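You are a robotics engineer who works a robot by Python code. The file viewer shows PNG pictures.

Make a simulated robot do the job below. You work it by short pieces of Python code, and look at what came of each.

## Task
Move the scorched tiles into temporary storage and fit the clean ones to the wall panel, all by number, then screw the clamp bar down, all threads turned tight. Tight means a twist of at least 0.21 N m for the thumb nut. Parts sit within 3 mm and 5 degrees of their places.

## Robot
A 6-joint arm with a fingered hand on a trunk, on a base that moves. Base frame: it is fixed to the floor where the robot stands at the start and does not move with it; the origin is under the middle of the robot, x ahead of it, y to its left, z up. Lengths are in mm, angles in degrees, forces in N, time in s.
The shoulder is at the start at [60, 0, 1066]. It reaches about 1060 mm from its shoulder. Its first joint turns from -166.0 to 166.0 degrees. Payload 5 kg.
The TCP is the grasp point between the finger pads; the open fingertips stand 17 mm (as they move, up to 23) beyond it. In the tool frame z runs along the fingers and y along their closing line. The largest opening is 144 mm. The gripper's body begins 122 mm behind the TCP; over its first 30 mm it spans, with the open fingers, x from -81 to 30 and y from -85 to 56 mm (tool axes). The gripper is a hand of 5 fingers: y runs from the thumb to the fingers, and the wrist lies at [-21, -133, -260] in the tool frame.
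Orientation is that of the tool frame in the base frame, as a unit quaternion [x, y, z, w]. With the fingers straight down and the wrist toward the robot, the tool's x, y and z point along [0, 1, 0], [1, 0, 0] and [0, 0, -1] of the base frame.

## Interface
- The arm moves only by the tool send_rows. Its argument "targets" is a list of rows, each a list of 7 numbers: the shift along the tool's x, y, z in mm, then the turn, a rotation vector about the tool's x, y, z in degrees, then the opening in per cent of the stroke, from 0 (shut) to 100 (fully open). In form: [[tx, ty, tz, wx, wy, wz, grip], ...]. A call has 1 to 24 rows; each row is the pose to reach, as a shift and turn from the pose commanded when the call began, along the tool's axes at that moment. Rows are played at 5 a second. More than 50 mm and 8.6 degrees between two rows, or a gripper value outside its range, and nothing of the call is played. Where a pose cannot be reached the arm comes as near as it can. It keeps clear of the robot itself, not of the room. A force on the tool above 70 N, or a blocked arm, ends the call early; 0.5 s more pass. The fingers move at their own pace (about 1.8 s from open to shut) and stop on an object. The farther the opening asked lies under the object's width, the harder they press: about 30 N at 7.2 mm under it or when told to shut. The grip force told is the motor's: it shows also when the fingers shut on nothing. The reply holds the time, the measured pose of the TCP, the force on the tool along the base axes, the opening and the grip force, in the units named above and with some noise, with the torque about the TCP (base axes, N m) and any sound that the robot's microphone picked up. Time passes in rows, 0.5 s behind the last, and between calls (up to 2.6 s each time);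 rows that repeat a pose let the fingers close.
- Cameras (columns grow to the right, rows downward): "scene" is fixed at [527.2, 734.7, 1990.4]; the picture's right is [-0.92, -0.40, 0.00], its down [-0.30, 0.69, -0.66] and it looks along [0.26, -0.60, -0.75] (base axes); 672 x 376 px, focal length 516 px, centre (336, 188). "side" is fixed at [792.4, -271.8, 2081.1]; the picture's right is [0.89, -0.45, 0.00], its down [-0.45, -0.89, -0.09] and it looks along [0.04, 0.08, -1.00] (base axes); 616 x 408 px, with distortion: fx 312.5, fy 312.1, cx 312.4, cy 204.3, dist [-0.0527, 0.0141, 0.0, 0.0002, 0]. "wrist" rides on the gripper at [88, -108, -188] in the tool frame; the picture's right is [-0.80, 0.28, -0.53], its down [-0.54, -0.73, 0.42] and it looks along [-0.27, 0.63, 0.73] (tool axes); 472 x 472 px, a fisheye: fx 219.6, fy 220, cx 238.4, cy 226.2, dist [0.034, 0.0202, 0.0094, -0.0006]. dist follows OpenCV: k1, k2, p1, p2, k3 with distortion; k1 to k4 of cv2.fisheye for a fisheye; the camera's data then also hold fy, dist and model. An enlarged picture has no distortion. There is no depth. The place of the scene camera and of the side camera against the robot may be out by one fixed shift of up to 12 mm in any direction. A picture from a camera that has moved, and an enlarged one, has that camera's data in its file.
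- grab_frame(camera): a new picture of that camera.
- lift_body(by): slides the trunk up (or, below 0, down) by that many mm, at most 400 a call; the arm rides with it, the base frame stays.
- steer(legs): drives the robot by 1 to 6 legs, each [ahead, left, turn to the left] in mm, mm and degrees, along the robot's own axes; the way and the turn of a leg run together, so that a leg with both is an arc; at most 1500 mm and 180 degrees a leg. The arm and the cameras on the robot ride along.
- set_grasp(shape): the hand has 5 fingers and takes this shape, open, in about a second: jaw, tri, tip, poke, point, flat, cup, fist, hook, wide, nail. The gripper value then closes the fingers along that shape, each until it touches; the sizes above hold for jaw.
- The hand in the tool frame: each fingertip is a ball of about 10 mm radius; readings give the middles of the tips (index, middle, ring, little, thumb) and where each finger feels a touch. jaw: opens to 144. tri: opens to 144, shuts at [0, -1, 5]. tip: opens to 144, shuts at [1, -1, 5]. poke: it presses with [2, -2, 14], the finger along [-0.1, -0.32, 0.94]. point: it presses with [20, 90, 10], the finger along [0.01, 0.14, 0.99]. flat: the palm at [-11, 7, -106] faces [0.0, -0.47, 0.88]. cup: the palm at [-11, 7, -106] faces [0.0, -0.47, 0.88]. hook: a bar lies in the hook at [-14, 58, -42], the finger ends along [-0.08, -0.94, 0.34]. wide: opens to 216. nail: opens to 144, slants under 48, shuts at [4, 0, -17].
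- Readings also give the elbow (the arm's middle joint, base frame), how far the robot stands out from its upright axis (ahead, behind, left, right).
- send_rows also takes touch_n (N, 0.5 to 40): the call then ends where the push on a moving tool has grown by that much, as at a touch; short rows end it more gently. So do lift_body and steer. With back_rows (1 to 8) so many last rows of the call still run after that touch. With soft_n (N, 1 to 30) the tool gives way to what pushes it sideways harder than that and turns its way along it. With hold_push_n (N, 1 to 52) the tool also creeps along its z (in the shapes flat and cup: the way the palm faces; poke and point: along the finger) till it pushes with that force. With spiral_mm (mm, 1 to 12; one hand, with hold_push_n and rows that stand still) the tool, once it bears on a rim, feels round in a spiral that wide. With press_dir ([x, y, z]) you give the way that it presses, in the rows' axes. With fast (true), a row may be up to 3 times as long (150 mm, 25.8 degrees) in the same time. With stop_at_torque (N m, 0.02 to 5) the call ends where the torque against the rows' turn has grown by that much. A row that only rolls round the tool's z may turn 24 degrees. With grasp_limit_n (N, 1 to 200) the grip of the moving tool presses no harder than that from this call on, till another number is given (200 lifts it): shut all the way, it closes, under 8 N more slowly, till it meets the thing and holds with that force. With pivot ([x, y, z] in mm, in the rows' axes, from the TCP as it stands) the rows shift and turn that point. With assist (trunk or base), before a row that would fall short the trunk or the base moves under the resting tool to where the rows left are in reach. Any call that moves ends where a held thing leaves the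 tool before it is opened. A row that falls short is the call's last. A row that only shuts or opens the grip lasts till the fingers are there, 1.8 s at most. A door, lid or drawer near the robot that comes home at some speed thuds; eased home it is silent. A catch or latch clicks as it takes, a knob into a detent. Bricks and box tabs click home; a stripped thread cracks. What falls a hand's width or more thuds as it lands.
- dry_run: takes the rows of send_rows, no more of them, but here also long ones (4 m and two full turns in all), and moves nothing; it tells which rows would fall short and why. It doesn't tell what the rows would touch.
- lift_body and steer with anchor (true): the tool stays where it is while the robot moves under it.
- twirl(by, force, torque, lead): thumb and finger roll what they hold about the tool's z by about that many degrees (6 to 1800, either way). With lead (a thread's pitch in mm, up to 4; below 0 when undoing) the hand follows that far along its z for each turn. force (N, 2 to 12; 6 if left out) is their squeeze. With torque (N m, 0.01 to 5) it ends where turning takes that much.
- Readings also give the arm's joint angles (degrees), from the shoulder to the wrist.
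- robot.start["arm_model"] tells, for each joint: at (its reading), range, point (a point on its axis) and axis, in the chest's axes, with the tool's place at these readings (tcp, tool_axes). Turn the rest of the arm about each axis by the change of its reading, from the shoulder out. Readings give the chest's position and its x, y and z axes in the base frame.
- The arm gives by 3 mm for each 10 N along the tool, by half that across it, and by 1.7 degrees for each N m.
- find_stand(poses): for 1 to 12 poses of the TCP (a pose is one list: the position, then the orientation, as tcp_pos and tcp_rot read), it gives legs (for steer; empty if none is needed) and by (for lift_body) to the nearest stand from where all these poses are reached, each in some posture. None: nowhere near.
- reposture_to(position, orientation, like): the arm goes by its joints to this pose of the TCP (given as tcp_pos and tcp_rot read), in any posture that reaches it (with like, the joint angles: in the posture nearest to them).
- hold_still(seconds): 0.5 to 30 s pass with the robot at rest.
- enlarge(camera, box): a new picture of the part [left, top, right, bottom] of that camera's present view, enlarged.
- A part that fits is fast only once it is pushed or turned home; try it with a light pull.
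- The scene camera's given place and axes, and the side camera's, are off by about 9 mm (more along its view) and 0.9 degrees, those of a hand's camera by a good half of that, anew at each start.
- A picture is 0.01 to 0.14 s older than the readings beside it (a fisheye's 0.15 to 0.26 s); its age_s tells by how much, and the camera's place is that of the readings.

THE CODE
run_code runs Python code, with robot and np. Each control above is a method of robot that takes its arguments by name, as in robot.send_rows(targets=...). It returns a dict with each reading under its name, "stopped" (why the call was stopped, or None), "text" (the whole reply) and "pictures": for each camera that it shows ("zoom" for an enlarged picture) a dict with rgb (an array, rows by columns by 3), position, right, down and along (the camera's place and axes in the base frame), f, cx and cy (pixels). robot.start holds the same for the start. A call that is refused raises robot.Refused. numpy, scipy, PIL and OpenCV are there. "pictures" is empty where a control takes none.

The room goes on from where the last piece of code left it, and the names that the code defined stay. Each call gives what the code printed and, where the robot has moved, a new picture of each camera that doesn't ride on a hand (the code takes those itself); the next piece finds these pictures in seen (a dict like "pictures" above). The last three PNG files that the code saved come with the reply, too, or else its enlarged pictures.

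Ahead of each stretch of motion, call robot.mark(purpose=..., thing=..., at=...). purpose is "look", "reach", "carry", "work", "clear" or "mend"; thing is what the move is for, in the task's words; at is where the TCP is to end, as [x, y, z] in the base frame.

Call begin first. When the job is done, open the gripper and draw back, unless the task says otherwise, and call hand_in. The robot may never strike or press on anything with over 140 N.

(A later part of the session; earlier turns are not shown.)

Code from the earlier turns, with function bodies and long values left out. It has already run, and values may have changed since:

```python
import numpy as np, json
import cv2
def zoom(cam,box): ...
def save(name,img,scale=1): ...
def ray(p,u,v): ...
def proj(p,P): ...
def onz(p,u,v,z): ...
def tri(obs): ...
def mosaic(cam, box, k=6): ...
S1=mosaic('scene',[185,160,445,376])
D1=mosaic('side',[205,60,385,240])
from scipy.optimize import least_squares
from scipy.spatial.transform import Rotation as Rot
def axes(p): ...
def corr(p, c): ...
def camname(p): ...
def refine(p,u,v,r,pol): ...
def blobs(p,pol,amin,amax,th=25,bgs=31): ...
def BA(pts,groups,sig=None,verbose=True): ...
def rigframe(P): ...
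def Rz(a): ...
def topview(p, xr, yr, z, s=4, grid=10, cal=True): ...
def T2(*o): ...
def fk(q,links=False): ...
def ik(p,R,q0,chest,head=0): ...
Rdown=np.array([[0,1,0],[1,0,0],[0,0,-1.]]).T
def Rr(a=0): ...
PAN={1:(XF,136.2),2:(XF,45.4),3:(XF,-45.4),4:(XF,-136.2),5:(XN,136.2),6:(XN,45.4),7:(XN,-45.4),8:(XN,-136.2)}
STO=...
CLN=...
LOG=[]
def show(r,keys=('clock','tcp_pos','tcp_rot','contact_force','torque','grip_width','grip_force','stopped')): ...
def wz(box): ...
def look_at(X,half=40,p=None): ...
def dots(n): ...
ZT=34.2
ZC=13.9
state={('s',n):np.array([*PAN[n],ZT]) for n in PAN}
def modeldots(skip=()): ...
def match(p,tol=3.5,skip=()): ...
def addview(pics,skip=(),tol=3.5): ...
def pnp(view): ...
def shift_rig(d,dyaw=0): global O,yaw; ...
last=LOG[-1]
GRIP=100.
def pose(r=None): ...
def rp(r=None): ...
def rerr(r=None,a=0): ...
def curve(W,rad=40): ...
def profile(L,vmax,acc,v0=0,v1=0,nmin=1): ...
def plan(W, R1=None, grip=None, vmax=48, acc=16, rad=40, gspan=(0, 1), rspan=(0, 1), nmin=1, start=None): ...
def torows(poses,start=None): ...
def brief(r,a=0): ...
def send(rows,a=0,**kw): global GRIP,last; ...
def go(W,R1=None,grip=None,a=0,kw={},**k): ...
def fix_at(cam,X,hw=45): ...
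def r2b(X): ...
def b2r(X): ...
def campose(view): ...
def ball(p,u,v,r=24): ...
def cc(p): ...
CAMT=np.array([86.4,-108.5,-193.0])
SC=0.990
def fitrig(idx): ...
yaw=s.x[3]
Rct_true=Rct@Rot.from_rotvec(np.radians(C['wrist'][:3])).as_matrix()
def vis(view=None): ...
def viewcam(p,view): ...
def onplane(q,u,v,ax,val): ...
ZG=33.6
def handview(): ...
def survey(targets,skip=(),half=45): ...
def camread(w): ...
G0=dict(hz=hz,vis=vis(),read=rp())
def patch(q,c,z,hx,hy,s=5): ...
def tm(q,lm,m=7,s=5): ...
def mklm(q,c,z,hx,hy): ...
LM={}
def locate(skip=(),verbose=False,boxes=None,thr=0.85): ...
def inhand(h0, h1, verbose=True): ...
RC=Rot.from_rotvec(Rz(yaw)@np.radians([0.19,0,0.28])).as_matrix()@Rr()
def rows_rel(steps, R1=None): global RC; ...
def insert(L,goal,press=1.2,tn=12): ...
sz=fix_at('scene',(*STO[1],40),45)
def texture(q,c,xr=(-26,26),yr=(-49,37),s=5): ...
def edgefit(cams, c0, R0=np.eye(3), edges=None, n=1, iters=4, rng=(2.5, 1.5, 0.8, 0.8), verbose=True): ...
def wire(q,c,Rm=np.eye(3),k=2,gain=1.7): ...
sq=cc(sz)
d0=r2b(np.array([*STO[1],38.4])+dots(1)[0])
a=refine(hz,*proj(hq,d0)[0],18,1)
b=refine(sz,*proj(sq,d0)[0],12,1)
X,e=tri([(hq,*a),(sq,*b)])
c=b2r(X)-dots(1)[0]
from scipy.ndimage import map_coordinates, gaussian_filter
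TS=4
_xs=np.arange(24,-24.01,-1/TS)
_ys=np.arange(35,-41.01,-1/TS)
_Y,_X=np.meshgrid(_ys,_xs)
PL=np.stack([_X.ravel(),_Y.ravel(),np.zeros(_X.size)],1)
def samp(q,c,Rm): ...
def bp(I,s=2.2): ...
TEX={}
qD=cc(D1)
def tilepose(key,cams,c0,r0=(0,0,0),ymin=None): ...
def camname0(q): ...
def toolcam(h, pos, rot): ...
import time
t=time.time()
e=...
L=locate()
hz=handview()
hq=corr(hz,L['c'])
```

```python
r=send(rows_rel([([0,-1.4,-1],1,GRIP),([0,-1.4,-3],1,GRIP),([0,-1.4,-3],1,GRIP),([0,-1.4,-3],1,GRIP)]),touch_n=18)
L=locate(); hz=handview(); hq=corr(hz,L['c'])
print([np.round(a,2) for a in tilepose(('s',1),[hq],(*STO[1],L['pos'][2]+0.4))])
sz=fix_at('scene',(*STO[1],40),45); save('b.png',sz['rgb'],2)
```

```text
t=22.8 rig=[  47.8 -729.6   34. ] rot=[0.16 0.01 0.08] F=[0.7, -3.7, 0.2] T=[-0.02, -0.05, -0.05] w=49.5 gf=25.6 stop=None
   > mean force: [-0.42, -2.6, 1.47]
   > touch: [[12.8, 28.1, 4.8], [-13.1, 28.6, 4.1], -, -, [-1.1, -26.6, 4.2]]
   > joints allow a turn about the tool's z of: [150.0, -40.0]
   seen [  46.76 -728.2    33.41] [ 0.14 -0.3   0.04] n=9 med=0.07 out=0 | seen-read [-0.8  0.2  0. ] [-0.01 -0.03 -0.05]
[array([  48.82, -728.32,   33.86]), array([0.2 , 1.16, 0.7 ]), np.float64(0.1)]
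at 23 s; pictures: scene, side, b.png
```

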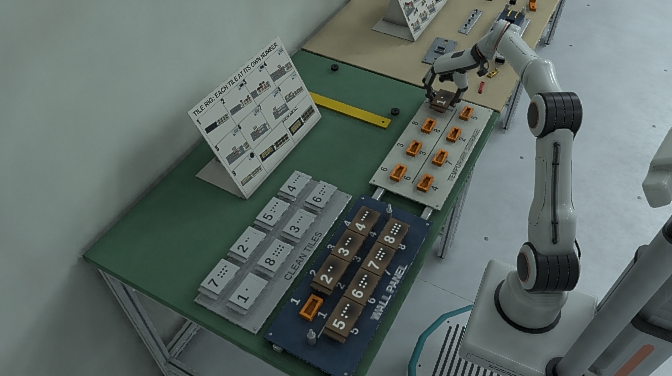

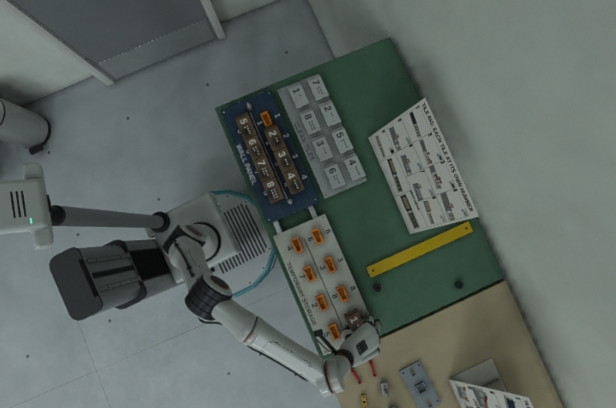

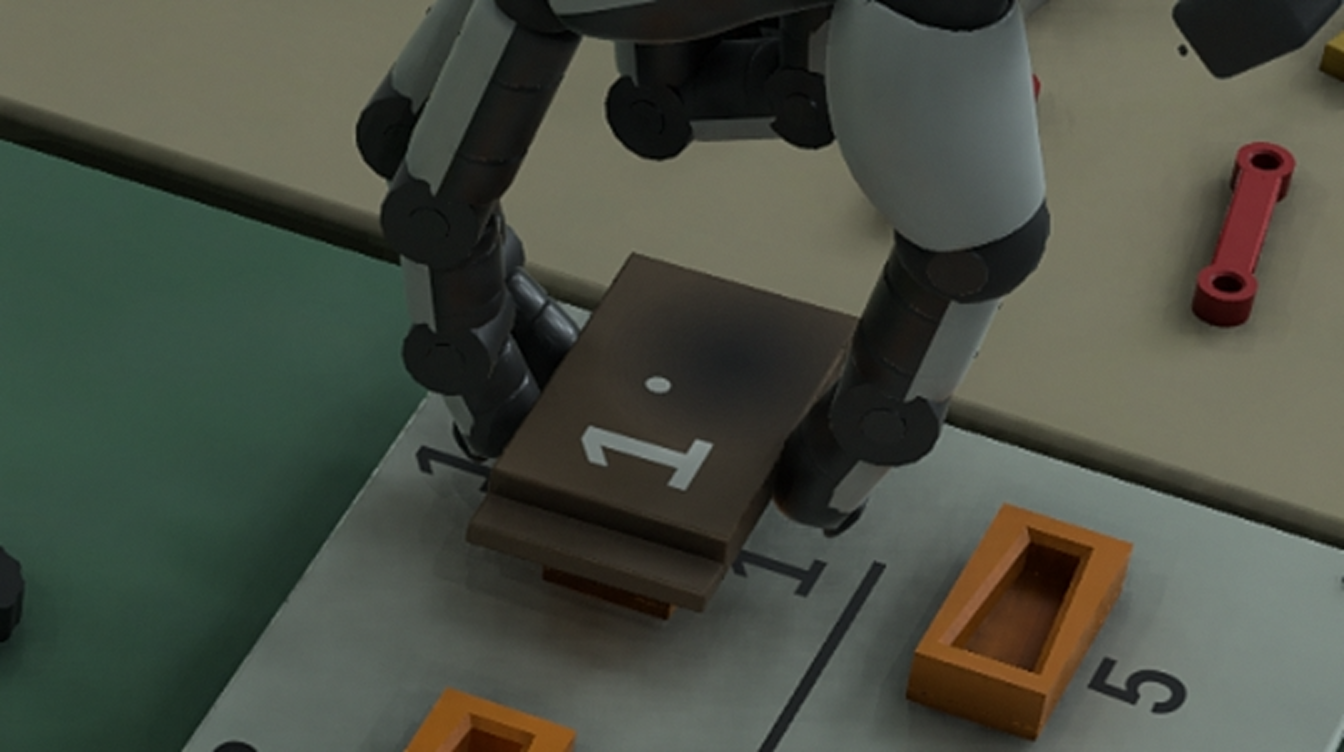

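```python
OPEN=46; HOV=58
def path_steps(p0,W,g1=None,gspan=(0,1),rspan=(0,1),vmax=49,acc=18,rad=30,v0=0,nmin=1):
    c=curve([p0]+[np.array(w,float) for w in W],rad); d=np.concatenate([[0],np.cumsum(np.linalg.norm(np.diff(c,axis=0),axis=1))]); Lh=max(d[-1],1e-3)
    g1=GRIP if g1 is None else g1; out=[]
    for s in profile(Lh,vmax,acc,v0=v0,nmin=nmin):
        p=np.array([np.interp(s,d,c[:,i]) for i in range(3)]); f=s/Lh
        out.append((p-p0,float(np.clip((f-rspan[0])/(rspan[1]-rspan[0]),0,1)),GRIP+(g1-GRIP)*np.clip((f-gspan[0])/(gspan[1]-gspan[0]),0,1)))
    return out
def here(L): return 0.7*L['pos']+0.3*rp()
def release_to(L,xy,zt,name,zc=92,first=True):
    global GRIP
    p0=L['pos'].copy(); hov=np.array([xy[0],xy[1],zt+HOV-ZT])
    robot.mark(purpose='clear',thing=first,at=r2b([p0[0],p0[1],p0[2]]).round(0).tolist())
    send(rows_rel([([0,0,0],0,OPEN)]))
    robot.mark(purpose='reach',thing=name,at=r2b([xy[0],xy[1],zt-0.6]).round(0).tolist())
    dxy=hov[:2]-p0[:2]; u=dxy/np.linalg.norm(dxy)
    st=path_steps(p0,[(*(p0[:2]),zc),(*(hov[:2]-u*8),zc),hov],rad=32)
    r=send(rows_rel(st,Rr())); return r
r=release_to(L,PAN[5],ZT,'scorched tile 5',first='scorched tile 1')
L=locate()
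def check_tile(key,place,z=ZT):
    a=cc(fix_at('scene',(*place,z),56)); b=cc(fix_at('side',(*place,z),51))
    p_,r_,e=tilepose(key,[a,b],(*place,z)); print('   placed',key,(p_-[*place,z]).round(2),r_.round(2),round(e,2)); return p_,r_,e,a,b
p_,r_,e,a,b=check_tile(('s',1),STO[1])
save('a.png',np.vstack([a['rgb'][:,:616],b['rgb']])); save('b.png',np.clip(handview()['rgb']*1.6,0,255).astype(np.uint8),1.5)
```

```text
t=25.2 rig=[  47.9 -729.6   33.9] rot=[ 0.25 -0.07  0.08] F=[0.9, 0.1, 0.5] T=[-0.02, -0.01, -0.03] w=66.2 gf=0.2 stop=None
   > mean force: [0.15, -0.56, 0.44]
   > joints allow a turn about the tool's z of: [150.0, -40.0]
t=30.7 rig=[-36.9 136.   58.2] rot=[0.16 0.01 0.08] F=[0.0, -0.4, 0.1] T=[-0.03, -0.03, -0.01] w=66.3 gf=0.2 stop=None
   > joints allow a turn about the tool's z of: [180.0, -30.0]
   seen [-36.93 135.96  57.44] [ 0.01 -0.26  0.01] n=2 med=0.04 out=0 | seen-read [-0.4  2.4 -1. ] [0.02 0.   0.01]
   placed ('s', 1) [ 0.12 -0.22  0.02] [0.29 0.15 0.4 ] 0.07
at 31 s; pictures: scene, side, a.png, b.png
```

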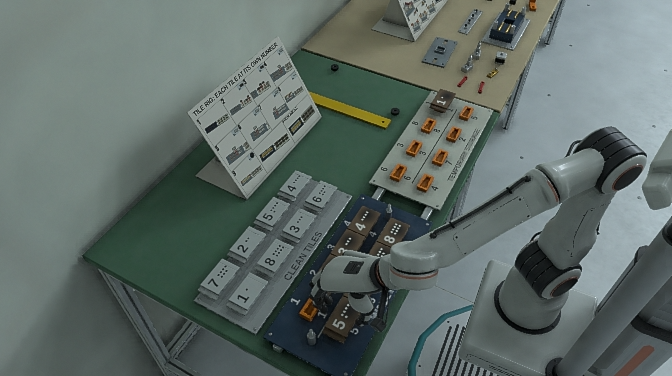

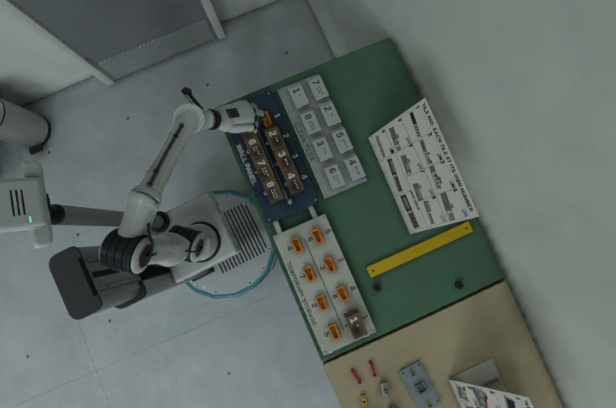

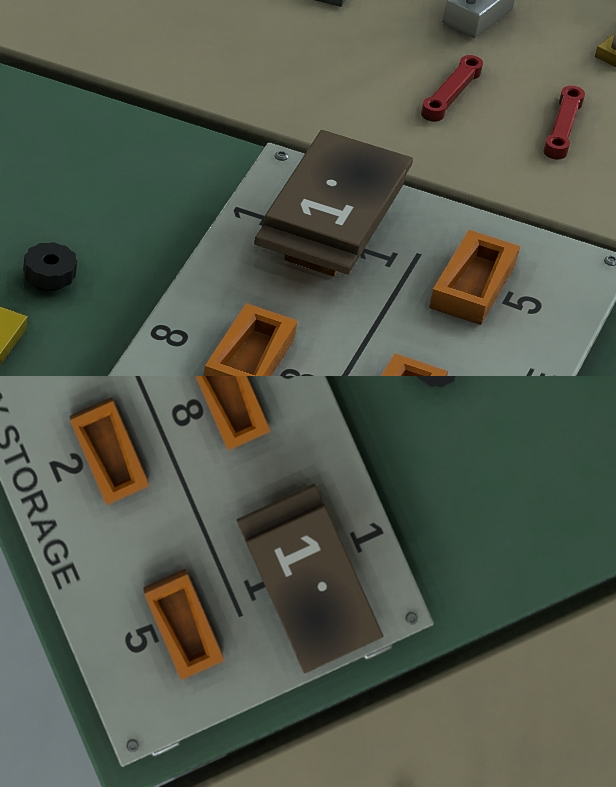

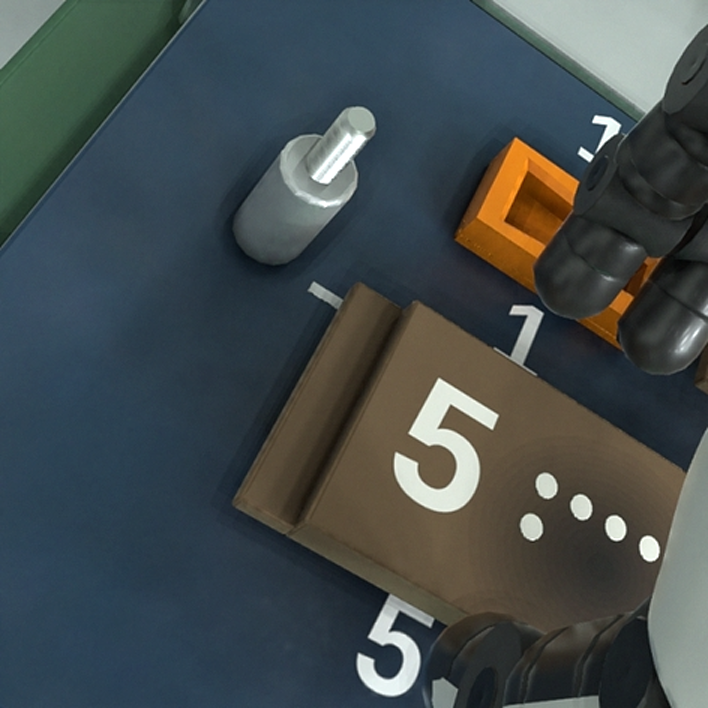

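```python
LM0=dict(LM)
for n in (1,2,3,4): LM0[('pan',n,'far')]=mklm(qD,(94,PAN[n][1]),0,11,9)
for i,y in enumerate(np.arange(65,-80,-34)): LM0[('pan','txt',i)]=mklm(qD,(-95,y),0,10,16)
for i,y in enumerate(np.arange(70,-80,-34)): LM0[('cl','txt',i)]=mklm(qD,(153,y),-20.2,10,16)
for k,c in (('FL',(99,237.2,0)),('NL',(-98.8,237,0)),('cNL',(146.3,237.2,-20.2)),('FR',(98.8,-236.9,0)),('NR',(-99.1,-237.3,0))): LM0[('screw',k)]=mklm(qD,c[:2],c[2],6,6)
DIG={}
for n in PAN:
    DIG[('s',n)]=mklm(qD,np.array(PAN[n])+[0,19],ZT,17,13)[4]; DIG[('c',n)]=mklm(qD,np.array(CLN[n])+[0,19],ZC,17,13)[4]
def refresh(skip=()):
    LM.clear(); LM.update(LM0)
    for k,c in state.items():
        if c is not None and k not in skip: LM[('dig',k)]=(c[:2]+[0,19],c[2],17,13,DIG[k])
state[('s',1)]=p_.copy()
refresh()
for k in LM0:
    if k[0] in('pan','cl','screw'):
        a=tm(cc(S1),LM0[k]); print(k,None if a is None else (a[0].round(2),round(float(a[1]),2)),end='; ')
BOXES=[[20,100,150,230],[20,200,150,330],[130,175,260,305],[80,280,210,410],[110,70,240,200],[190,70,320,200]]
L=locate()
def grasp(L,c,bias=(0,0,0)):
    goal=np.array([c[0],c[1],c[2]-0.8])+bias; d=goal-L['pos']
    st=[(d*[min(1,2*f),min(1,2*f),f],1,OPEN) for f in (0.25,0.65,0.92,1)]+[(d,1,30)]
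    r=send(rows_rel(st,Rr()),grasp_limit_n=18); return r
r=grasp(L,state[('s',5)],bias=(0.3,0,0))
refresh([('s',5)]); L=locate(skip=[('s',5)]); hz=handview(); hq=corr(hz,L['c'])
tp=tilepose(('s',5),[hq],(*PAN[5],ZT)); print([np.round(a,2) for a in tp])
save('b.png',np.clip(hz['rgb']*1.6,0,255).astype(np.uint8),1.5)
```

```text
('pan', 1, 'far') (array([-0.26, -0.07]), 0.89); ('pan', 2, 'far') (array([-0.21, -0.07]), 0.9); ('pan', 3, 'far') (array([-0.14, -0.04]), 0.89); ('pan', 4, 'far') (array([-0.07, -0.08]), 0.92); ('pan', 'txt', 0) (array([-0.05,  0.  ]), 0.99); ('pan', 'txt', 1) (array([-0.05,  0.02]), 0.99); ('pan', 'txt', 2) (array([-0.13, -0.05]), 0.99); ('pan', 'txt', 3) (array([-0.07, -0.08]), 0.99); ('pan', 'txt', 4) (array([-0.05, -0.11]), 0.99); ('cl', 'txt', 0) (array([-0.27, -0.09]), 0.99); ('cl', 'txt', 1) (array([-0.26, -0.05]), 0.99); ('cl', 'txt', 2) (array([-0.15, -0.02]), 0.99); ('cl', 'txt', 3) (array([-0.09, -0.05]), 0.99); ('cl', 'txt', 4) (array([-0.08, -0.03]), 0.99); ('screw', 'FL') (array([-0.1 ,  0.05]), 0.82); ('screw', 'NL') None; ('screw', 'cNL') (array([-0.63,  0.36]), 0.63); ('screw', 'FR') (array([-0.57,  0.63]), 0.77); ('screw', 'NR') (array([-0.17, -0.04]), 0.79);    seen [-36.79 135.86  57.14] [ 0.03 -0.27  0.1 ] n=11 med=0.12 out=0 | seen-read [-0.2  2.3 -1.3] [ 0.04 -0.01  0.1 ]
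t=33.0 rig=[-38.8 135.9  34.9] rot=[0.16 0.01 0.08] F=[-3.1, -0.5, 1.9] T=[-0.01, 0.04, -0.04] w=51.0 gf=18.0 stop=None
   > touch: [[12.2, 27.2, 5.5], [-11.7, 27.3, 5.3], -, -, [-0.4, -27.8, 4.2]]
   > joints allow a turn about the tool's z of: [180.0, -30.0]
   seen [-37.67 134.65  34.85] [ 0.05 -0.08  0.1 ] n=4 med=0.05 out=0 | seen-read [1.4 0.7 0. ] [-0.   -0.01  0.01]
[array([-35.66, 135.56,  33.73]), array([-0.38,  2.44, -0.65]), np.float64(0.12)]
at 33 s; pictures: scene, side, b.png
```

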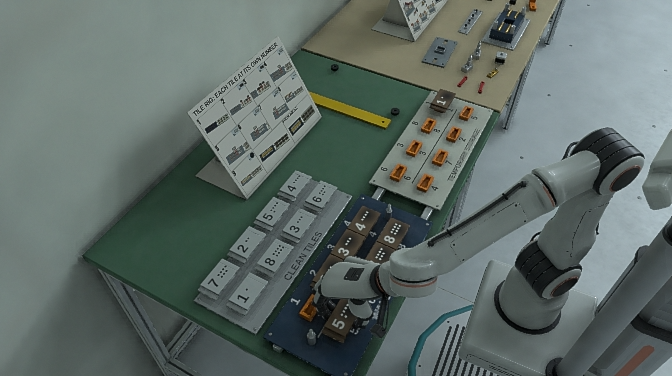

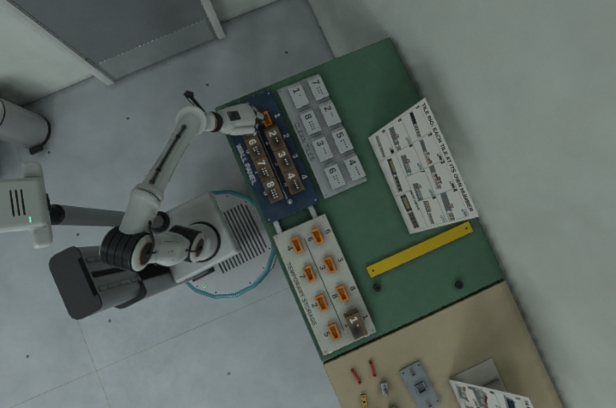

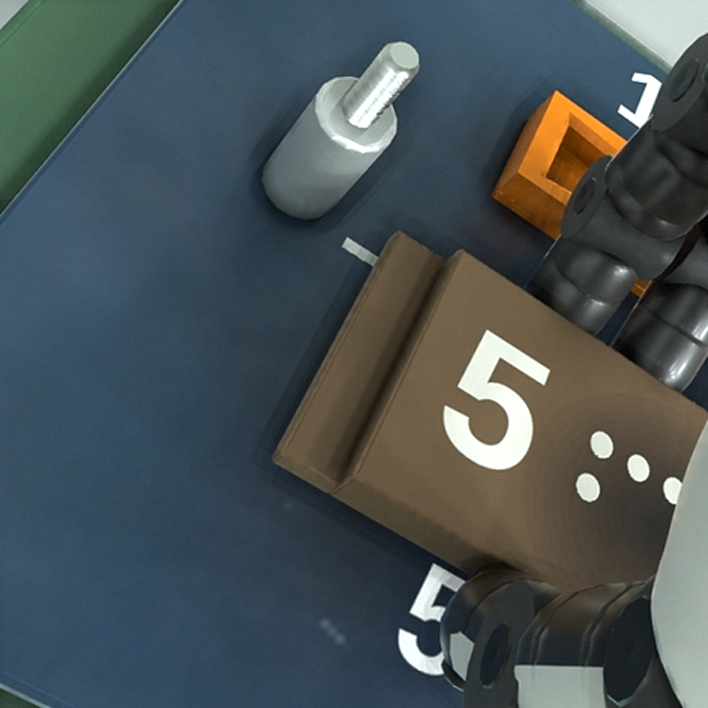

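```python
def footpos(p_,r_): return p_+Rot.from_rotvec(np.radians(r_)).apply([0,0,-26.])
def carry(L,tp,key,place,name,zc=93):
    p0=L['pos'].copy(); off=p0-footpos(tp[0],tp[1])
    hov=np.array([*place,ZT-26+20.5])+off
    robot.mark(purpose='carry',thing=name,at=r2b(np.array([*place,ZT-26])+off).round(0).tolist())
    state[key]=None; refresh()
    dxy=hov[:2]-p0[:2]; u=dxy/np.linalg.norm(dxy)
    st=path_steps(p0,[(*p0[:2],max(zc,p0[2]+60)),(*(hov[:2]-u*3),zc),hov],rad=26,acc=16)
    if len(st)<24: st=[(np.array([0,0,3.0]),0,GRIP)]+st
    r=send(rows_rel(st,Rr())); return r
def held(key,place,z):
    L=locate(skip=[key]); hz=handview(); hq=corr(hz,L['c'])
    tp=tilepose(key,[hq],L['pos']+[2,0.8,0]); L['hz']=hz
    print('   tile',(tp[0]-[*place,z]).round(2),tp[1].round(2),round(tp[2],2),'foot',(footpos(tp[0],tp[1])-[*place,z-26]).round(2),'tile-tcp',(tp[0]-L['pos']).round(2))
    return L,tp
r=carry(L,tp,('s',5),STO[5],'scorched tile 5')
L,tp=held(('s',5),STO[5],ZT)
sz=fix_at('scene',(*STO[5],40),45); save('b.png',sz['rgb'],1.5)
```

```text
t=35.6 rig=[-38.4 -72.7  94.3] rot=[ 0.01 -0.16  0.08] F=[0.8, 0.7, -0.1] T=[0.0, 0.0, -0.01] w=50.2 gf=17.8 stop=None
   > touch: [[12.2, 28.6, 5.6], [-12.5, 28.3, 5.2], -, -, [1.2, -28.0, 4.1]]
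   > out of reach, approached as far as the arm can: row 9 (row 9: the arm would meet the robot's body; short by 47.0 mm and 0.0 degrees)
   > joints allow a turn about the tool's z of: [210.0, 0.0]
   seen [-38.22 -73.2   93.08] [ 0.06 -0.22  0.1 ] n=57 med=0.08 out=6 | seen-read [-1.4  0.4  0.4] [ 0.05 -0.03 -0.1 ]
   tile [  2.5  655.82  57.41] [-0.31  2.84 -1.07] 0.12 foot [  1.21 655.69  57.44] tile-tcp [ 2.92  1.18 -1.47]
at 36 s; pictures: scene, side, b.png
```

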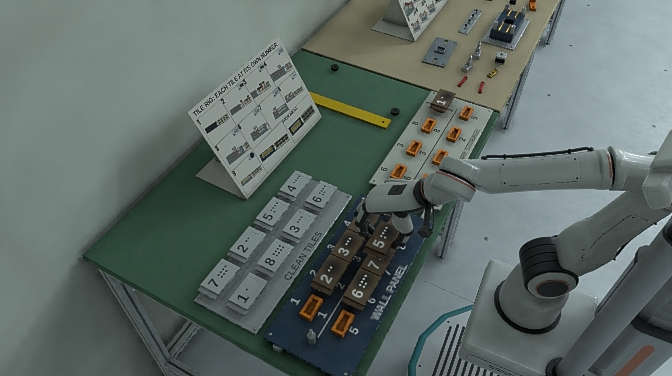

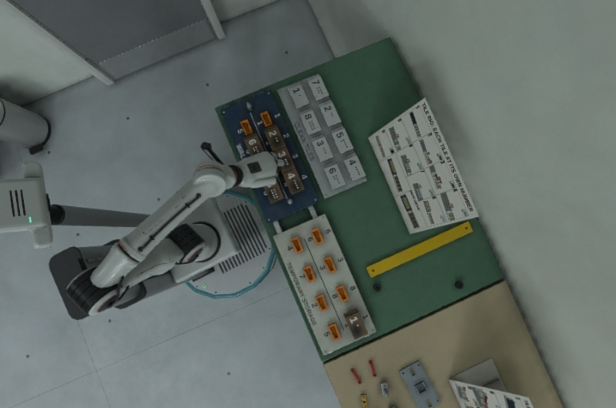

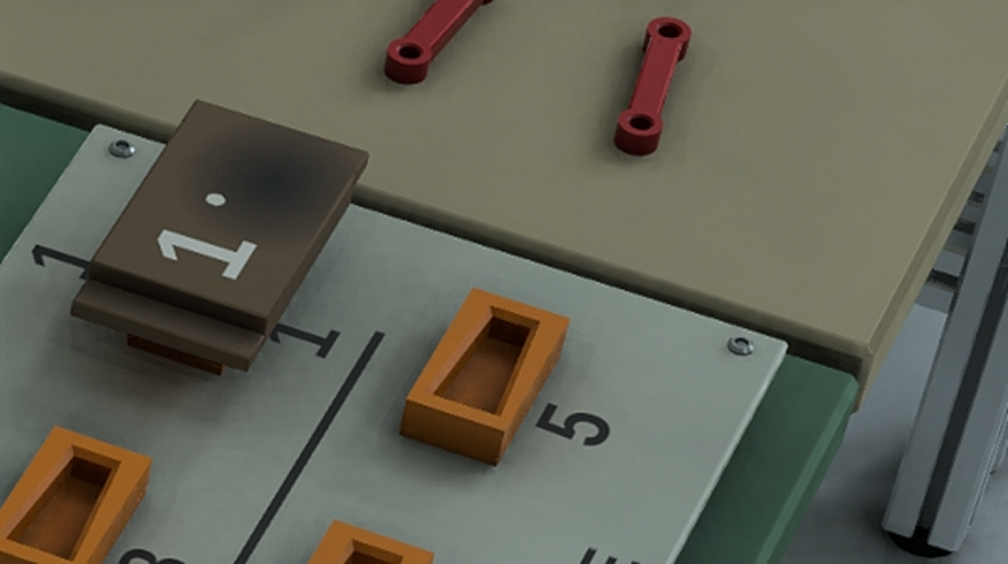

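```python
print(last['joint angles'],last['chest position'])
chest=np.array(last['chest position']); qn=np.array(last['joint angles'])
def dry_to(W,p0=None,R1=None):
    p0=L['pos'] if p0 is None else p0
    rv=[0,0,0] if R1 is None else np.degrees(Rot.from_matrix(RC.T@R1).as_rotvec()).tolist()
    rows=[[*(RC.T@Rz(yaw)@((np.array(w,float)-p0)*SC)).tolist(),*rv,GRIP] for w in W]
    return robot.dry_run(targets=rows)['text'].split('\nfingertips')[0]
for X in ((-40,-136,34),(-40,-136,58),(-40,-136,93),(-40,-45,34),(-40,-45,93),(-30,-136,93),(-20,-170,93),(-10,-190,93),(0,-190,93),(-40,-371,34),(-40,-371,93)):
    q,e,sv=ik(r2b(X),Rr(),qn,chest,0.1)
    W=[(30,-73,93),(30,X[1],93),X]
    print(X,q.round(1),'|',dry_to(W))
```

```text
[-20.1, -31.0, 0.0, 132.5, -33.6, 52.9, 19.1] [312.7, -99.5, 946.7]
(-40, -136, 34) [ -6.3 -32.7   0.  141.8 -21.   40.3   6.3] | would fall short: row 3 (row 3: the arm would meet the robot's body; short by 23.0 mm and 0.0 degrees; the last pose is in reach with the trunk moved by -350.0 mm; with assist the robot looks for a place from which the rows are in reach)
(-40, -136, 58) [ -6.3 -33.7   0.  139.1 -21.3  44.7   3.9] | would fall short: row 3 (row 3: the arm would meet the robot's body; short by 24.0 mm and 0.0 degrees; the last pose is in reach with the trunk moved by 50.0 mm; with assist the robot looks for a place from which the rows are in reach)
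(-40, -136, 93) [ -6.3 -34.6   0.  134.7 -22.1  50.8   0.9] | would fall short: row 3 (row 3: the arm would meet the robot's body; short by 26.0 mm and 0.0 degrees; the last pose is in reach with the trunk moved by 100.0 mm; with assist the robot looks for a place from which the rows are in reach)
(-40, -45, 34) [-25.3 -26.7   0.  138.  -39.5  45.   34.5] | every row is in reach
(-40, -45, 93) [-25.3 -28.9   0.  131.1 -38.   54.6  25.9] | every row is in reach
(-30, -136, 93) [ -5.9 -32.7   0.  133.6 -21.6  49.9   0.8] | would fall short: row 3 (row 3: the arm would meet the robot's body; short by 16.0 mm and 0.0 degrees; the last pose is in reach with the trunk moved by 50.0 mm; with assist the robot looks for a place from which the rows are in reach)
(-20, -170, 93) [  1.8 -31.5   0.  132.8 -14.4  48.5 -10. ] | would fall short: row 3 (row 3: the arm would meet the robot's body; short by 9.0 mm and 0.0 degrees; the last pose is in reach with the trunk moved by 50.0 mm; with assist the robot looks for a place from which the rows are in reach)
(-10, -190, 93) [  6.1 -29.6   0.  131.6 -10.3  47.8 -16.1] | every row is in reach
(0, -190, 93) [  6.  -27.8   0.  130.4 -10.1  47.  -15.8] | every row is in reach
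(-40, -371, 34) [ 42.3 -20.6   0.  133.5  21.4  48.8 -72.1] | every row is in reach
(-40, -371, 93) [ 42.3 -23.    0.  127.   14.1  57.8 -68.2] | every row is in reach
at 36 s; pictures: scene, side
```

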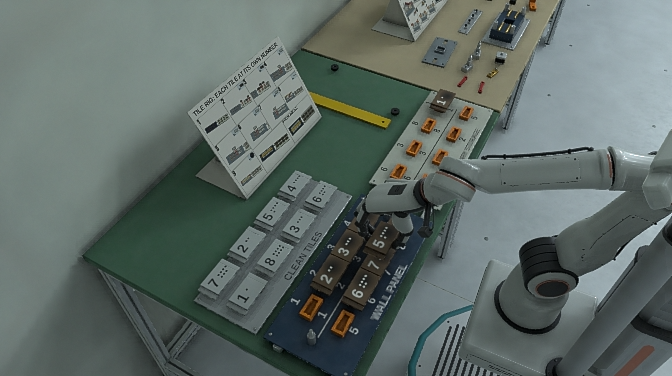

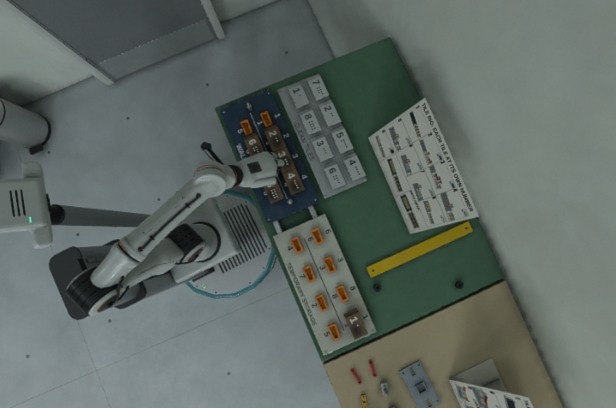

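```python
kp={'p8':(-40,-136,33),'p8up':(-40,-140,93),'mid':(-40,-190,93),'s1':(46,-729,33),'s1up':(46,-729,93),'c7':(288,178,13),'c7up':(288,178,72),'c4':(288,-178,13)}
for bx,by,bz in ((283,-100,946),(280,-100,946),(278,-80,946),(280,-60,946),(285,-100,990),(290,-100,1000),(285,-80,975),(290,-60,990)):
    s=f'{bx,by,bz}: '
    for k,X in kp.items():
        q,e,sv=ik(r2b(X),Rr(),qn,np.array([bx,by,bz]),0.1); s+=f'{k} j2={q[1]:.0f} el={q[3]:.0f} sv={sv:.0f}{" FAIL" if e>1 else ""}| '
    print(s)
```

```text
(283, -100, 946): p8 j2=-27 el=138 sv=57| p8up j2=-29 el=131 sv=69| mid j2=-30 el=132 sv=67| s1 j2=36 el=66 sv=83| s1up j2=35 el=58 sv=74| c7 j2=45 el=53 sv=64| c7up j2=46 el=44 sv=52| c4 j2=26 el=83 sv=85| 
(280, -100, 946): p8 j2=-26 el=138 sv=57| p8up j2=-29 el=131 sv=69| mid j2=-29 el=131 sv=68| s1 j2=36 el=65 sv=82| s1up j2=36 el=58 sv=74| c7 j2=46 el=52 sv=63| c7up j2=47 el=42 sv=50| c4 j2=27 el=82 sv=86| 
(278, -80, 946): p8 j2=-26 el=138 sv=56| p8up j2=-28 el=131 sv=68| mid j2=-28 el=131 sv=69| s1 j2=40 el=59 sv=75| s1up j2=40 el=51 sv=64| c7 j2=44 el=54 sv=66| c7up j2=45 el=46 sv=55| c4 j2=28 el=81 sv=87| 
(280, -60, 946): p8 j2=-26 el=138 sv=55| p8up j2=-29 el=131 sv=68| mid j2=-28 el=130 sv=70| s1 j2=44 el=53 sv=67| s1up j2=45 el=43 sv=53| c7 j2=42 el=58 sv=71| c7up j2=42 el=51 sv=61| c4 j2=28 el=81 sv=87| 
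(285, -100, 990): p8 j2=-24 el=143 sv=47| p8up j2=-28 el=137 sv=60| mid j2=-29 el=137 sv=59| s1 j2=37 el=70 sv=87| s1up j2=35 el=64 sv=81| c7 j2=46 el=58 sv=70| c7up j2=45 el=52 sv=63| c4 j2=28 el=86 sv=72| 
(290, -100, 1000): p8 j2=-24 el=144 sv=44| p8up j2=-29 el=138 sv=58| mid j2=-29 el=139 sv=56| s1 j2=37 el=72 sv=88| s1up j2=35 el=66 sv=84| c7 j2=45 el=60 sv=72| c7up j2=44 el=55 sv=66| c4 j2=28 el=88 sv=68| 
(285, -80, 975): p8 j2=-26 el=142 sv=49| p8up j2=-29 el=135 sv=62| mid j2=-29 el=135 sv=62| s1 j2=40 el=64 sv=80| s1up j2=39 el=57 sv=72| c7 j2=44 el=60 sv=72| c7up j2=43 el=53 sv=65| c4 j2=28 el=85 sv=77| 
(290, -60, 990): p8 j2=-25 el=144 sv=44| p8up j2=-29 el=137 sv=58| mid j2=-28 el=137 sv=60| s1 j2=43 el=60 sv=75| s1up j2=42 el=53 sv=67| c7 j2=41 el=65 sv=77| c7up j2=40 el=60 sv=73| c4 j2=28 el=87 sv=72|
at 36 s; pictures: none, as the robot has not moved
```

```python
robot.mark(purpose='carry',thing='scorched tile 5',at=r2b((*STO[5],ZG)).round(0).tolist())
r=robot.steer(legs=[[-35,15,0]],anchor=True); last=r; LOG.append(r); brief(r); print(r['robot x, y, heading'],r['chest position'],r['joint angles'])
L,tp=held(('s',5),STO[5],ZT)
print(dry_to([(-40,-136,93),(-40,-136,33)]),'|',dry_to([(-40,-190,93),(-40,-729,93),(-40,-729,33)]),'|',dry_to([(288,178,75),(288,178,13)]))
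```

```text
t=37.1 rig=[-37.2 -74.   92.8] rot=[ 0.08 -0.08  0.08] F=[0.2, -0.5, -0.6] T=[0.0, 0.01, 0.01] w=50.2 gf=17.9 stop=None
   > touch: [[11.6, 27.4, 5.3], [-11.9, 27.3, 5.5], -, -, [1.2, -26.7, 3.9]]
[276.7, -85.6, -0.4] [278.7, -85.5, 946.5] [-14.8, -25.7, 0.0, 128.9, -29.0, 49.0, 14.0]
   seen [-37.53 -72.88  93.42] [ 0.03 -0.14  0.1 ] n=57 med=0.09 out=4 | seen-read [0.1 0.8 0.8] [-0.03  0.08  0.02]
   tile [  3.2  656.16  57.74] [-0.34  2.91 -1.06] 0.12 foot [  1.87 656.01  57.78] tile-tcp [ 2.92  1.19 -1.48]
every row is in reach | every row is in reach | every row is in reach
at 37 s; pictures: scene, side, 221_zoom.png, 222_zoom.png, 223_zoom.png
```

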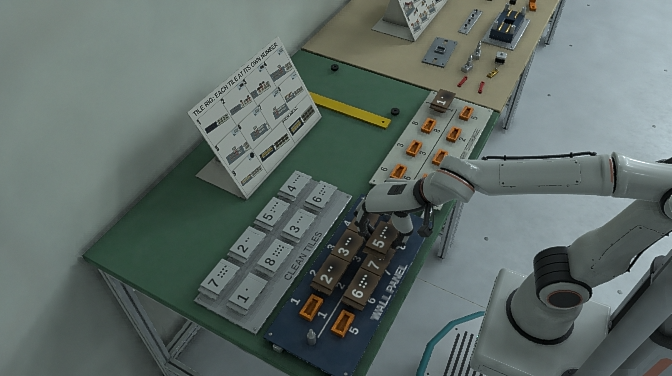

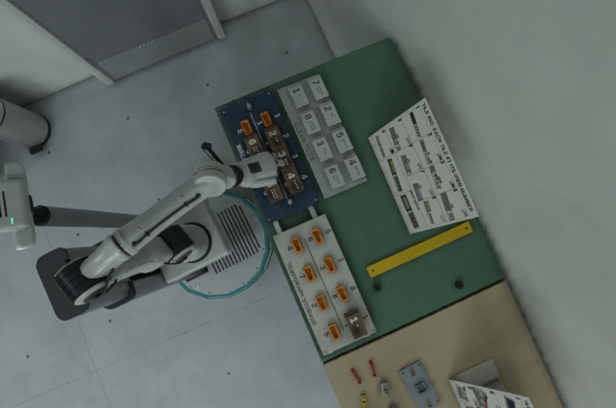

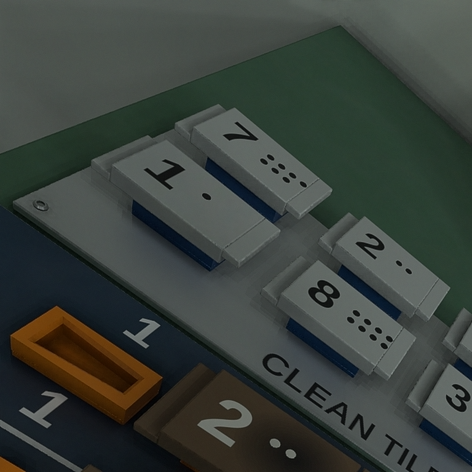

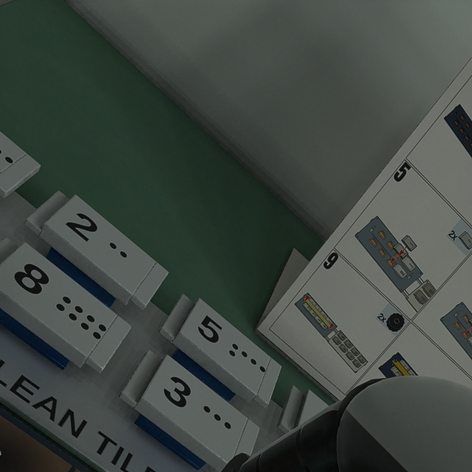

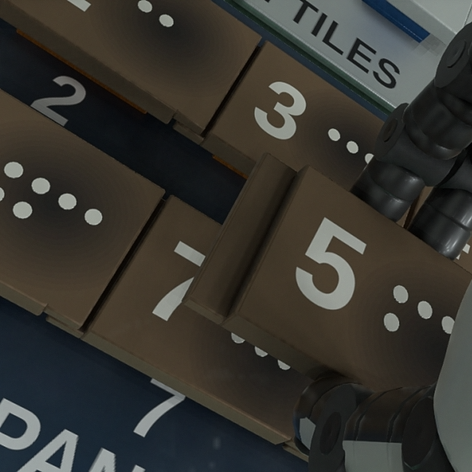

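```python
def levelled(L,tp,place,z):
    dR=Rot.from_rotvec(np.radians(tp[1])).inv()
    return np.array([*place,z])+dR.apply(L['pos']-tp[0]), Rz(yaw)@dR.as_matrix()@Rz(yaw).T@RC
def safe_send(st,R1=None,**kw):
    global RC
    R0=RC; rows=rows_rel(st,R1); d=robot.dry_run(targets=rows)['text']
    if not d.startswith('every row'):
        RC=R0; raise RuntimeError(d)
    return send(rows,**kw)
g,R1=levelled(L,tp,STO[5],ZT); hov=g+[0,0,20]
r=safe_send(path_steps(L['pos'],[(hov[0],hov[1]+3,93),hov],rad=26,acc=16,rspan=(0,0.8)),R1)
L,tp=held(('s',5),STO[5],ZT)
sz=fix_at('scene',(*STO[5],40),45); save('b.png',sz['rgb'],1.5)
```

```text
t=41.9 rig=[ -39.3 -729.5   54.7] rot=[ 0.25 -2.91  1.21] F=[-0.9, 0.7, -0.8] T=[-0.02, -0.01, 0.02] w=50.5 gf=17.8 stop=None
   > touch: [[12.0, 28.2, 5.2], [-13.4, 28.4, 4.9], -, -, [0.2, -26.7, 3.9]]
   > joints allow a turn about the tool's z of: [170.0, -40.0]
   seen [ -39.01 -728.34   53.55] [ 0.21 -2.88  1.14] n=16 med=0.10 out=2 | seen-read [-0.1  1.3 -0.7] [-0.09  0.02 -0.03]
   tile [ 1.74  0.45 18.25] [-0.16  0.24  0.17] 0.12 foot [ 1.63  0.38 18.25] tile-tcp [ 2.95  0.94 -1.1 ]
at 42 s; pictures: scene, side, b.png
```

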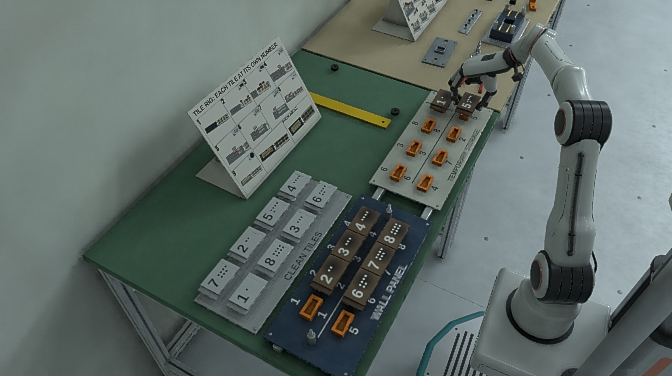

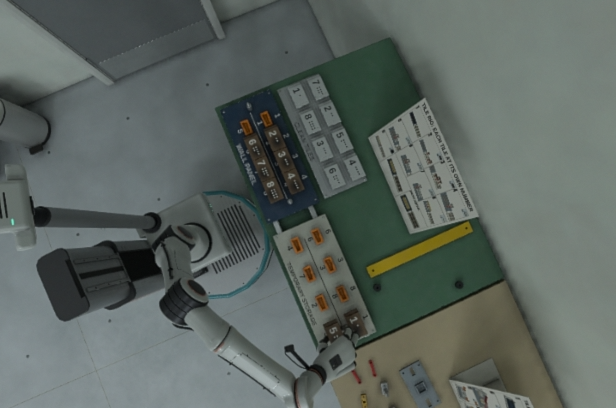

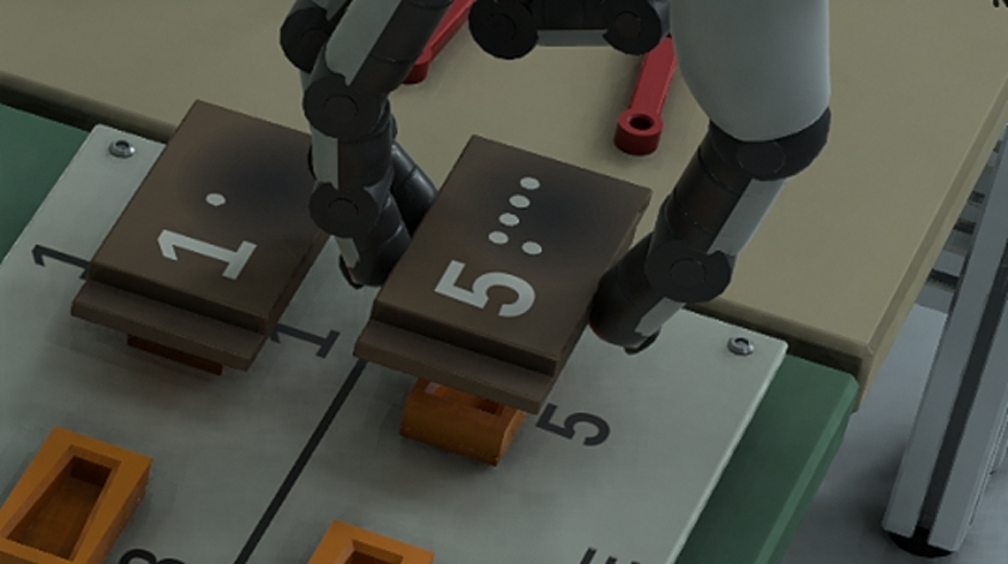

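```python
hq=corr(L['hz'],L['c']); t2=tilepose(('s',5),[hq,cc(sz)],tp[0],tp[1]); print((t2[0]-[*STO[5],ZT]).round(2),t2[1].round(2))
def insert(L,tp,place,z,press=1.6,tn=20,bias=(0,-0.3,0)):
    g,R1=levelled(L,tp,place,z); d=g-L['pos']+bias; h=-d[2]+press
    if np.abs(tp[1]).max()<0.4: R1=None
    zs=[1.5]+list(np.linspace(1.5,h,int(np.ceil((h-1.5)/4.9))+1)[1:])+[h,h]
    return send(rows_rel([([d[0],d[1],-zz],1,GRIP) for zz in zs],R1),touch_n=tn)
r=insert(L,t2,STO[5],ZT)
L,tp=held(('s',5),STO[5],ZT)
sz=fix_at('scene',(*STO[5],40),45); save('b.png',sz['rgb'],1.5)
```

```text
[ 1.36  0.66 18.52] [ 0.38 -0.08  0.28]
t=43.4 rig=[ -40.9 -730.5   34.5] rot=[ 0.59 -3.23  1.05] F=[1.3, -1.6, 2.0] T=[-0.01, 0.02, -0.02] w=51.0 gf=17.8 stop=None
   > mean force: [0.76, -1.37, 2.06]
   > touch: [[13.0, 27.6, 5.5], [-13.0, 28.3, 5.0], -, -, [0.7, -27.0, 4.1]]
   > joints allow a turn about the tool's z of: [170.0, -50.0]
   seen [ -41.09 -729.38   34.49] [ 0.48 -3.34  1.06] n=14 med=0.08 out=0 | seen-read [-0.5  0.5  0.7] [ 0.01 -0.    0.01]
   tile [-0.26 -0.6  -0.46] [-0.37  0.1  -0.29] 0.12 foot [-0.31 -0.77 -0.46] tile-tcp [ 3.03  0.93 -0.75]
at 43 s; pictures: scene, side, b.png
```

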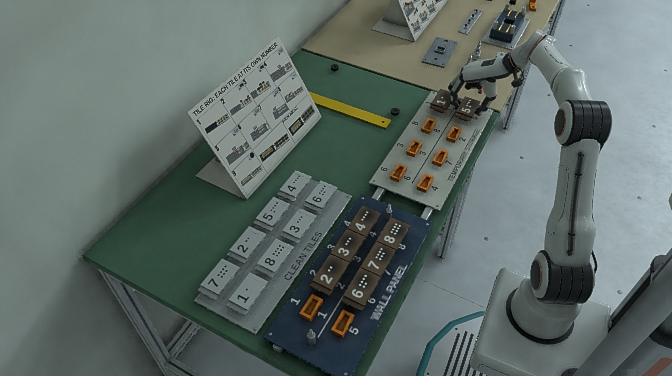

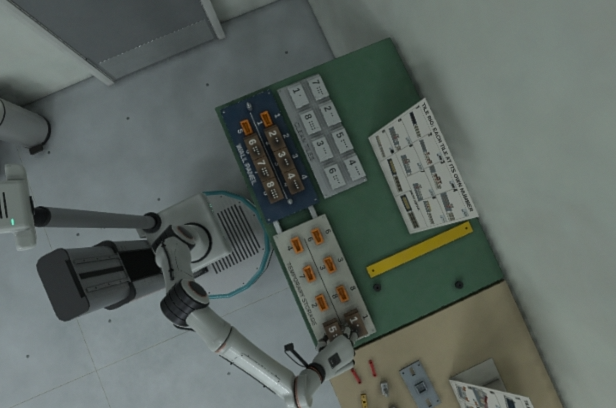

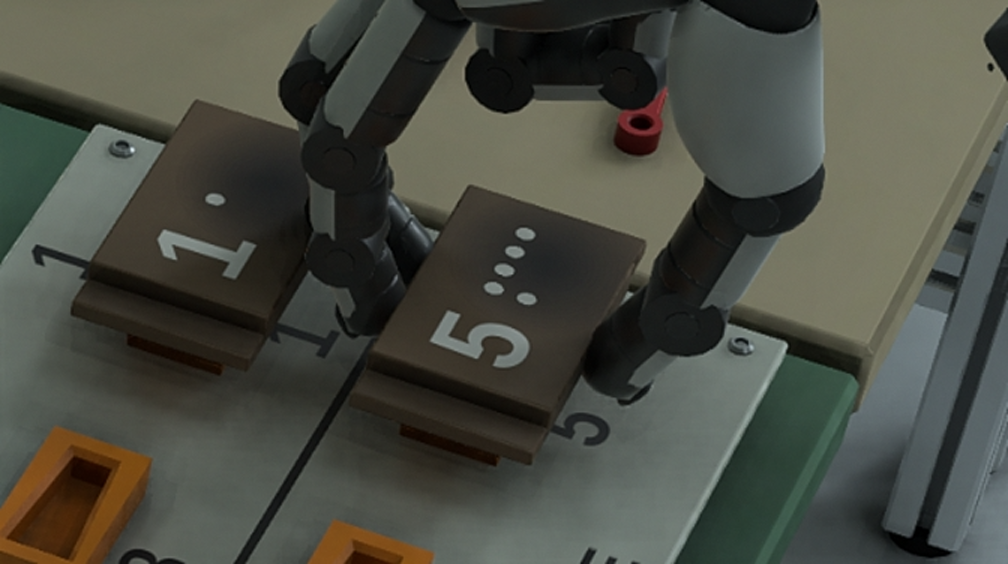

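```python
GB=np.array([-2.2,0.3,-0.4])
def release_to(L,c,name,prev,zc=92):
    p0=L['pos'].copy(); hov=np.array([c[0]+GB[0],c[1],c[2]+HOV-ZT])
    robot.mark(purpose='clear',thing=prev,at=r2b(p0).round(0).tolist())
    send(rows_rel([([0,0,0],0,OPEN)]))
    robot.mark(purpose='reach',thing=name,at=r2b(np.array(c)+GB-[0,0,0.8]).round(0).tolist())
    dxy=hov[:2]-p0[:2]; u=dxy/np.linalg.norm(dxy)
    st=path_steps(p0,[(*(p0[:2]),zc),(*(hov[:2]-u*8),zc),hov],rad=32,rspan=(0.08,0.9))
    return safe_send(st,Rr())
def carry(L,tp,key,place,name,zc=93,zlift=None,hover=20.5):
    p0=L['pos'].copy(); g,R1=levelled(L,tp,place,ZT); hov=g+[0,0,hover]
    robot.mark(purpose='carry',thing=name,at=r2b(g).round(0).tolist())
    dxy=hov[:2]-p0[:2]; u=dxy/np.linalg.norm(dxy)
    st=path_steps(p0,[(*p0[:2],zlift or zc),(*(hov[:2]-u*3),zc),hov],rad=26,acc=16,rspan=(0.15,0.85))
    if len(st)<24: st=[(np.array([0,0,2.5]),0,GRIP)]+st
    r=safe_send(st,R1); state[key]=None; refresh(); return r
NAME={'s':'scorched tile %d','c':'clean tile %d'}
def nm(k): return NAME[k[0]]%k[1]
def fetch(L,prev,prevplace,key,place,zc=92,zcarry=93,zlift=None):
    c=state[key].copy()
    release_to(L,c,nm(key),nm(prev),zc)
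    state[prev]=np.array([*prevplace,ZT]); refresh()
    L=locate(); assert np.abs(L['pos'][:2]-c[:2]).max()<8 and L['n']>=4
    r=grasp(L,c,GB); assert 47<r['grip_width']<55 and r['grip_force']>10 and not r['stopped']
    refresh([key]); L,tp=held(key,c[:2],c[2]); assert tp[2]<0.25 and np.abs(tp[1]).max()<5 and np.abs(tp[0]-c).max()<4
    r=carry(L,tp,key,place,nm(key),zcarry,zlift); assert not r['stopped'] and r['grip_width']>45
    L,tp=held(key,place,ZT)
    return L,tp
def pic(place,L):
    sz=fix_at('scene',(*place,40),56); a=sz['rgb']; b=cv2.resize(np.clip(L['hz']['rgb']*1.5,0,255).astype(np.uint8),(376,376),interpolation=cv2.INTER_AREA)
    save('b.png',np.hstack([a,b])); return sz
L,tp=fetch(L,('s',5),STO[5],('s',2),STO[2]); sz=pic(STO[2],L)
```

```text
t=44.9 rig=[ -42.7 -731.    34.2] rot=[ 0.51 -3.47  1.05] F=[-4.8, -0.3, 2.6] T=[-0.05, -0.21, -0.08] w=65.8 gf=0.1 stop=None
   > mean force: [-1.37, -0.57, 2.06]
   > touch: [-, [-12.3, 62.9, 0.7], -, -, -]
   > joints allow a turn about the tool's z of: [170.0, -50.0]
t=50.1 rig=[46.2 44.1 59.7] rot=[ 0.09 -0.24  0.32] F=[-0.9, -0.2, 0.7] T=[0.03, -0.02, 0.04] w=66.5 gf=0.0 stop=None
   > joints allow a turn about the tool's z of: [130.0, -20.0]
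   seen [44.83 44.83 59.03] [ 0.04 -0.26  0.12] n=41 med=0.07 out=0 | seen-read [-0.2  0.3 -0.4] [ 0.01 -0.01 -0.12]
t=52.4 rig=[45.4 45.1 31.7] rot=[ 0.09 -0.24  0.32] F=[0.7, 0.2, -0.3] T=[0.02, -0.01, 0.01] w=52.1 gf=18.1 stop=None
   > touch: [[12.2, 28.3, 5.3], [-12.7, 28.8, 5.0], -, -, [0.2, -26.5, 4.4]]
   > joints allow a turn about the tool's z of: [150.0, -10.0]
   seen [45.94 45.36 32.47] [ 0.04 -0.2   0.12] n=36 med=0.07 out=0 | seen-read [ 0.1  0.4 -0.5] [-0.11 -0.02 -0.06]
   tile [ 1.15 -0.84 -0.92] [ 0.13 -0.17  0.05] 0.1 foot [ 1.23 -0.78 -0.92] tile-tcp [ 3.11 -0.8   0.81]
t=57.7 rig=[ -40.  -607.7   51.3] rot=[-0.32 -0.01  0.16] F=[0.5, 0.5, -1.6] T=[-0.02, -0.02, 0.01] w=50.0 gf=17.3 stop=None
   > touch: [[12.2, 28.9, 6.0], [-12.9, 27.3, 4.8], -, -, [1.1, -25.5, 3.4]]
   > joints allow a turn about the tool's z of: [190.0, -70.0]
   seen [ -39.86 -608.1    52.47] [-0.4  -0.    0.16] n=12 med=0.05 out=0 | seen-read [-0.   1.7 -0.5] [-0.04  0.05 -0.02]
   tile [ 1.05  0.35 18.82] [ 0.29  0.08 -0.03] 0.1 foot [ 1.01  0.48 18.82] tile-tcp [ 3.11 -0.39  0.55]
at 58 s; pictures: scene, side, b.png
```

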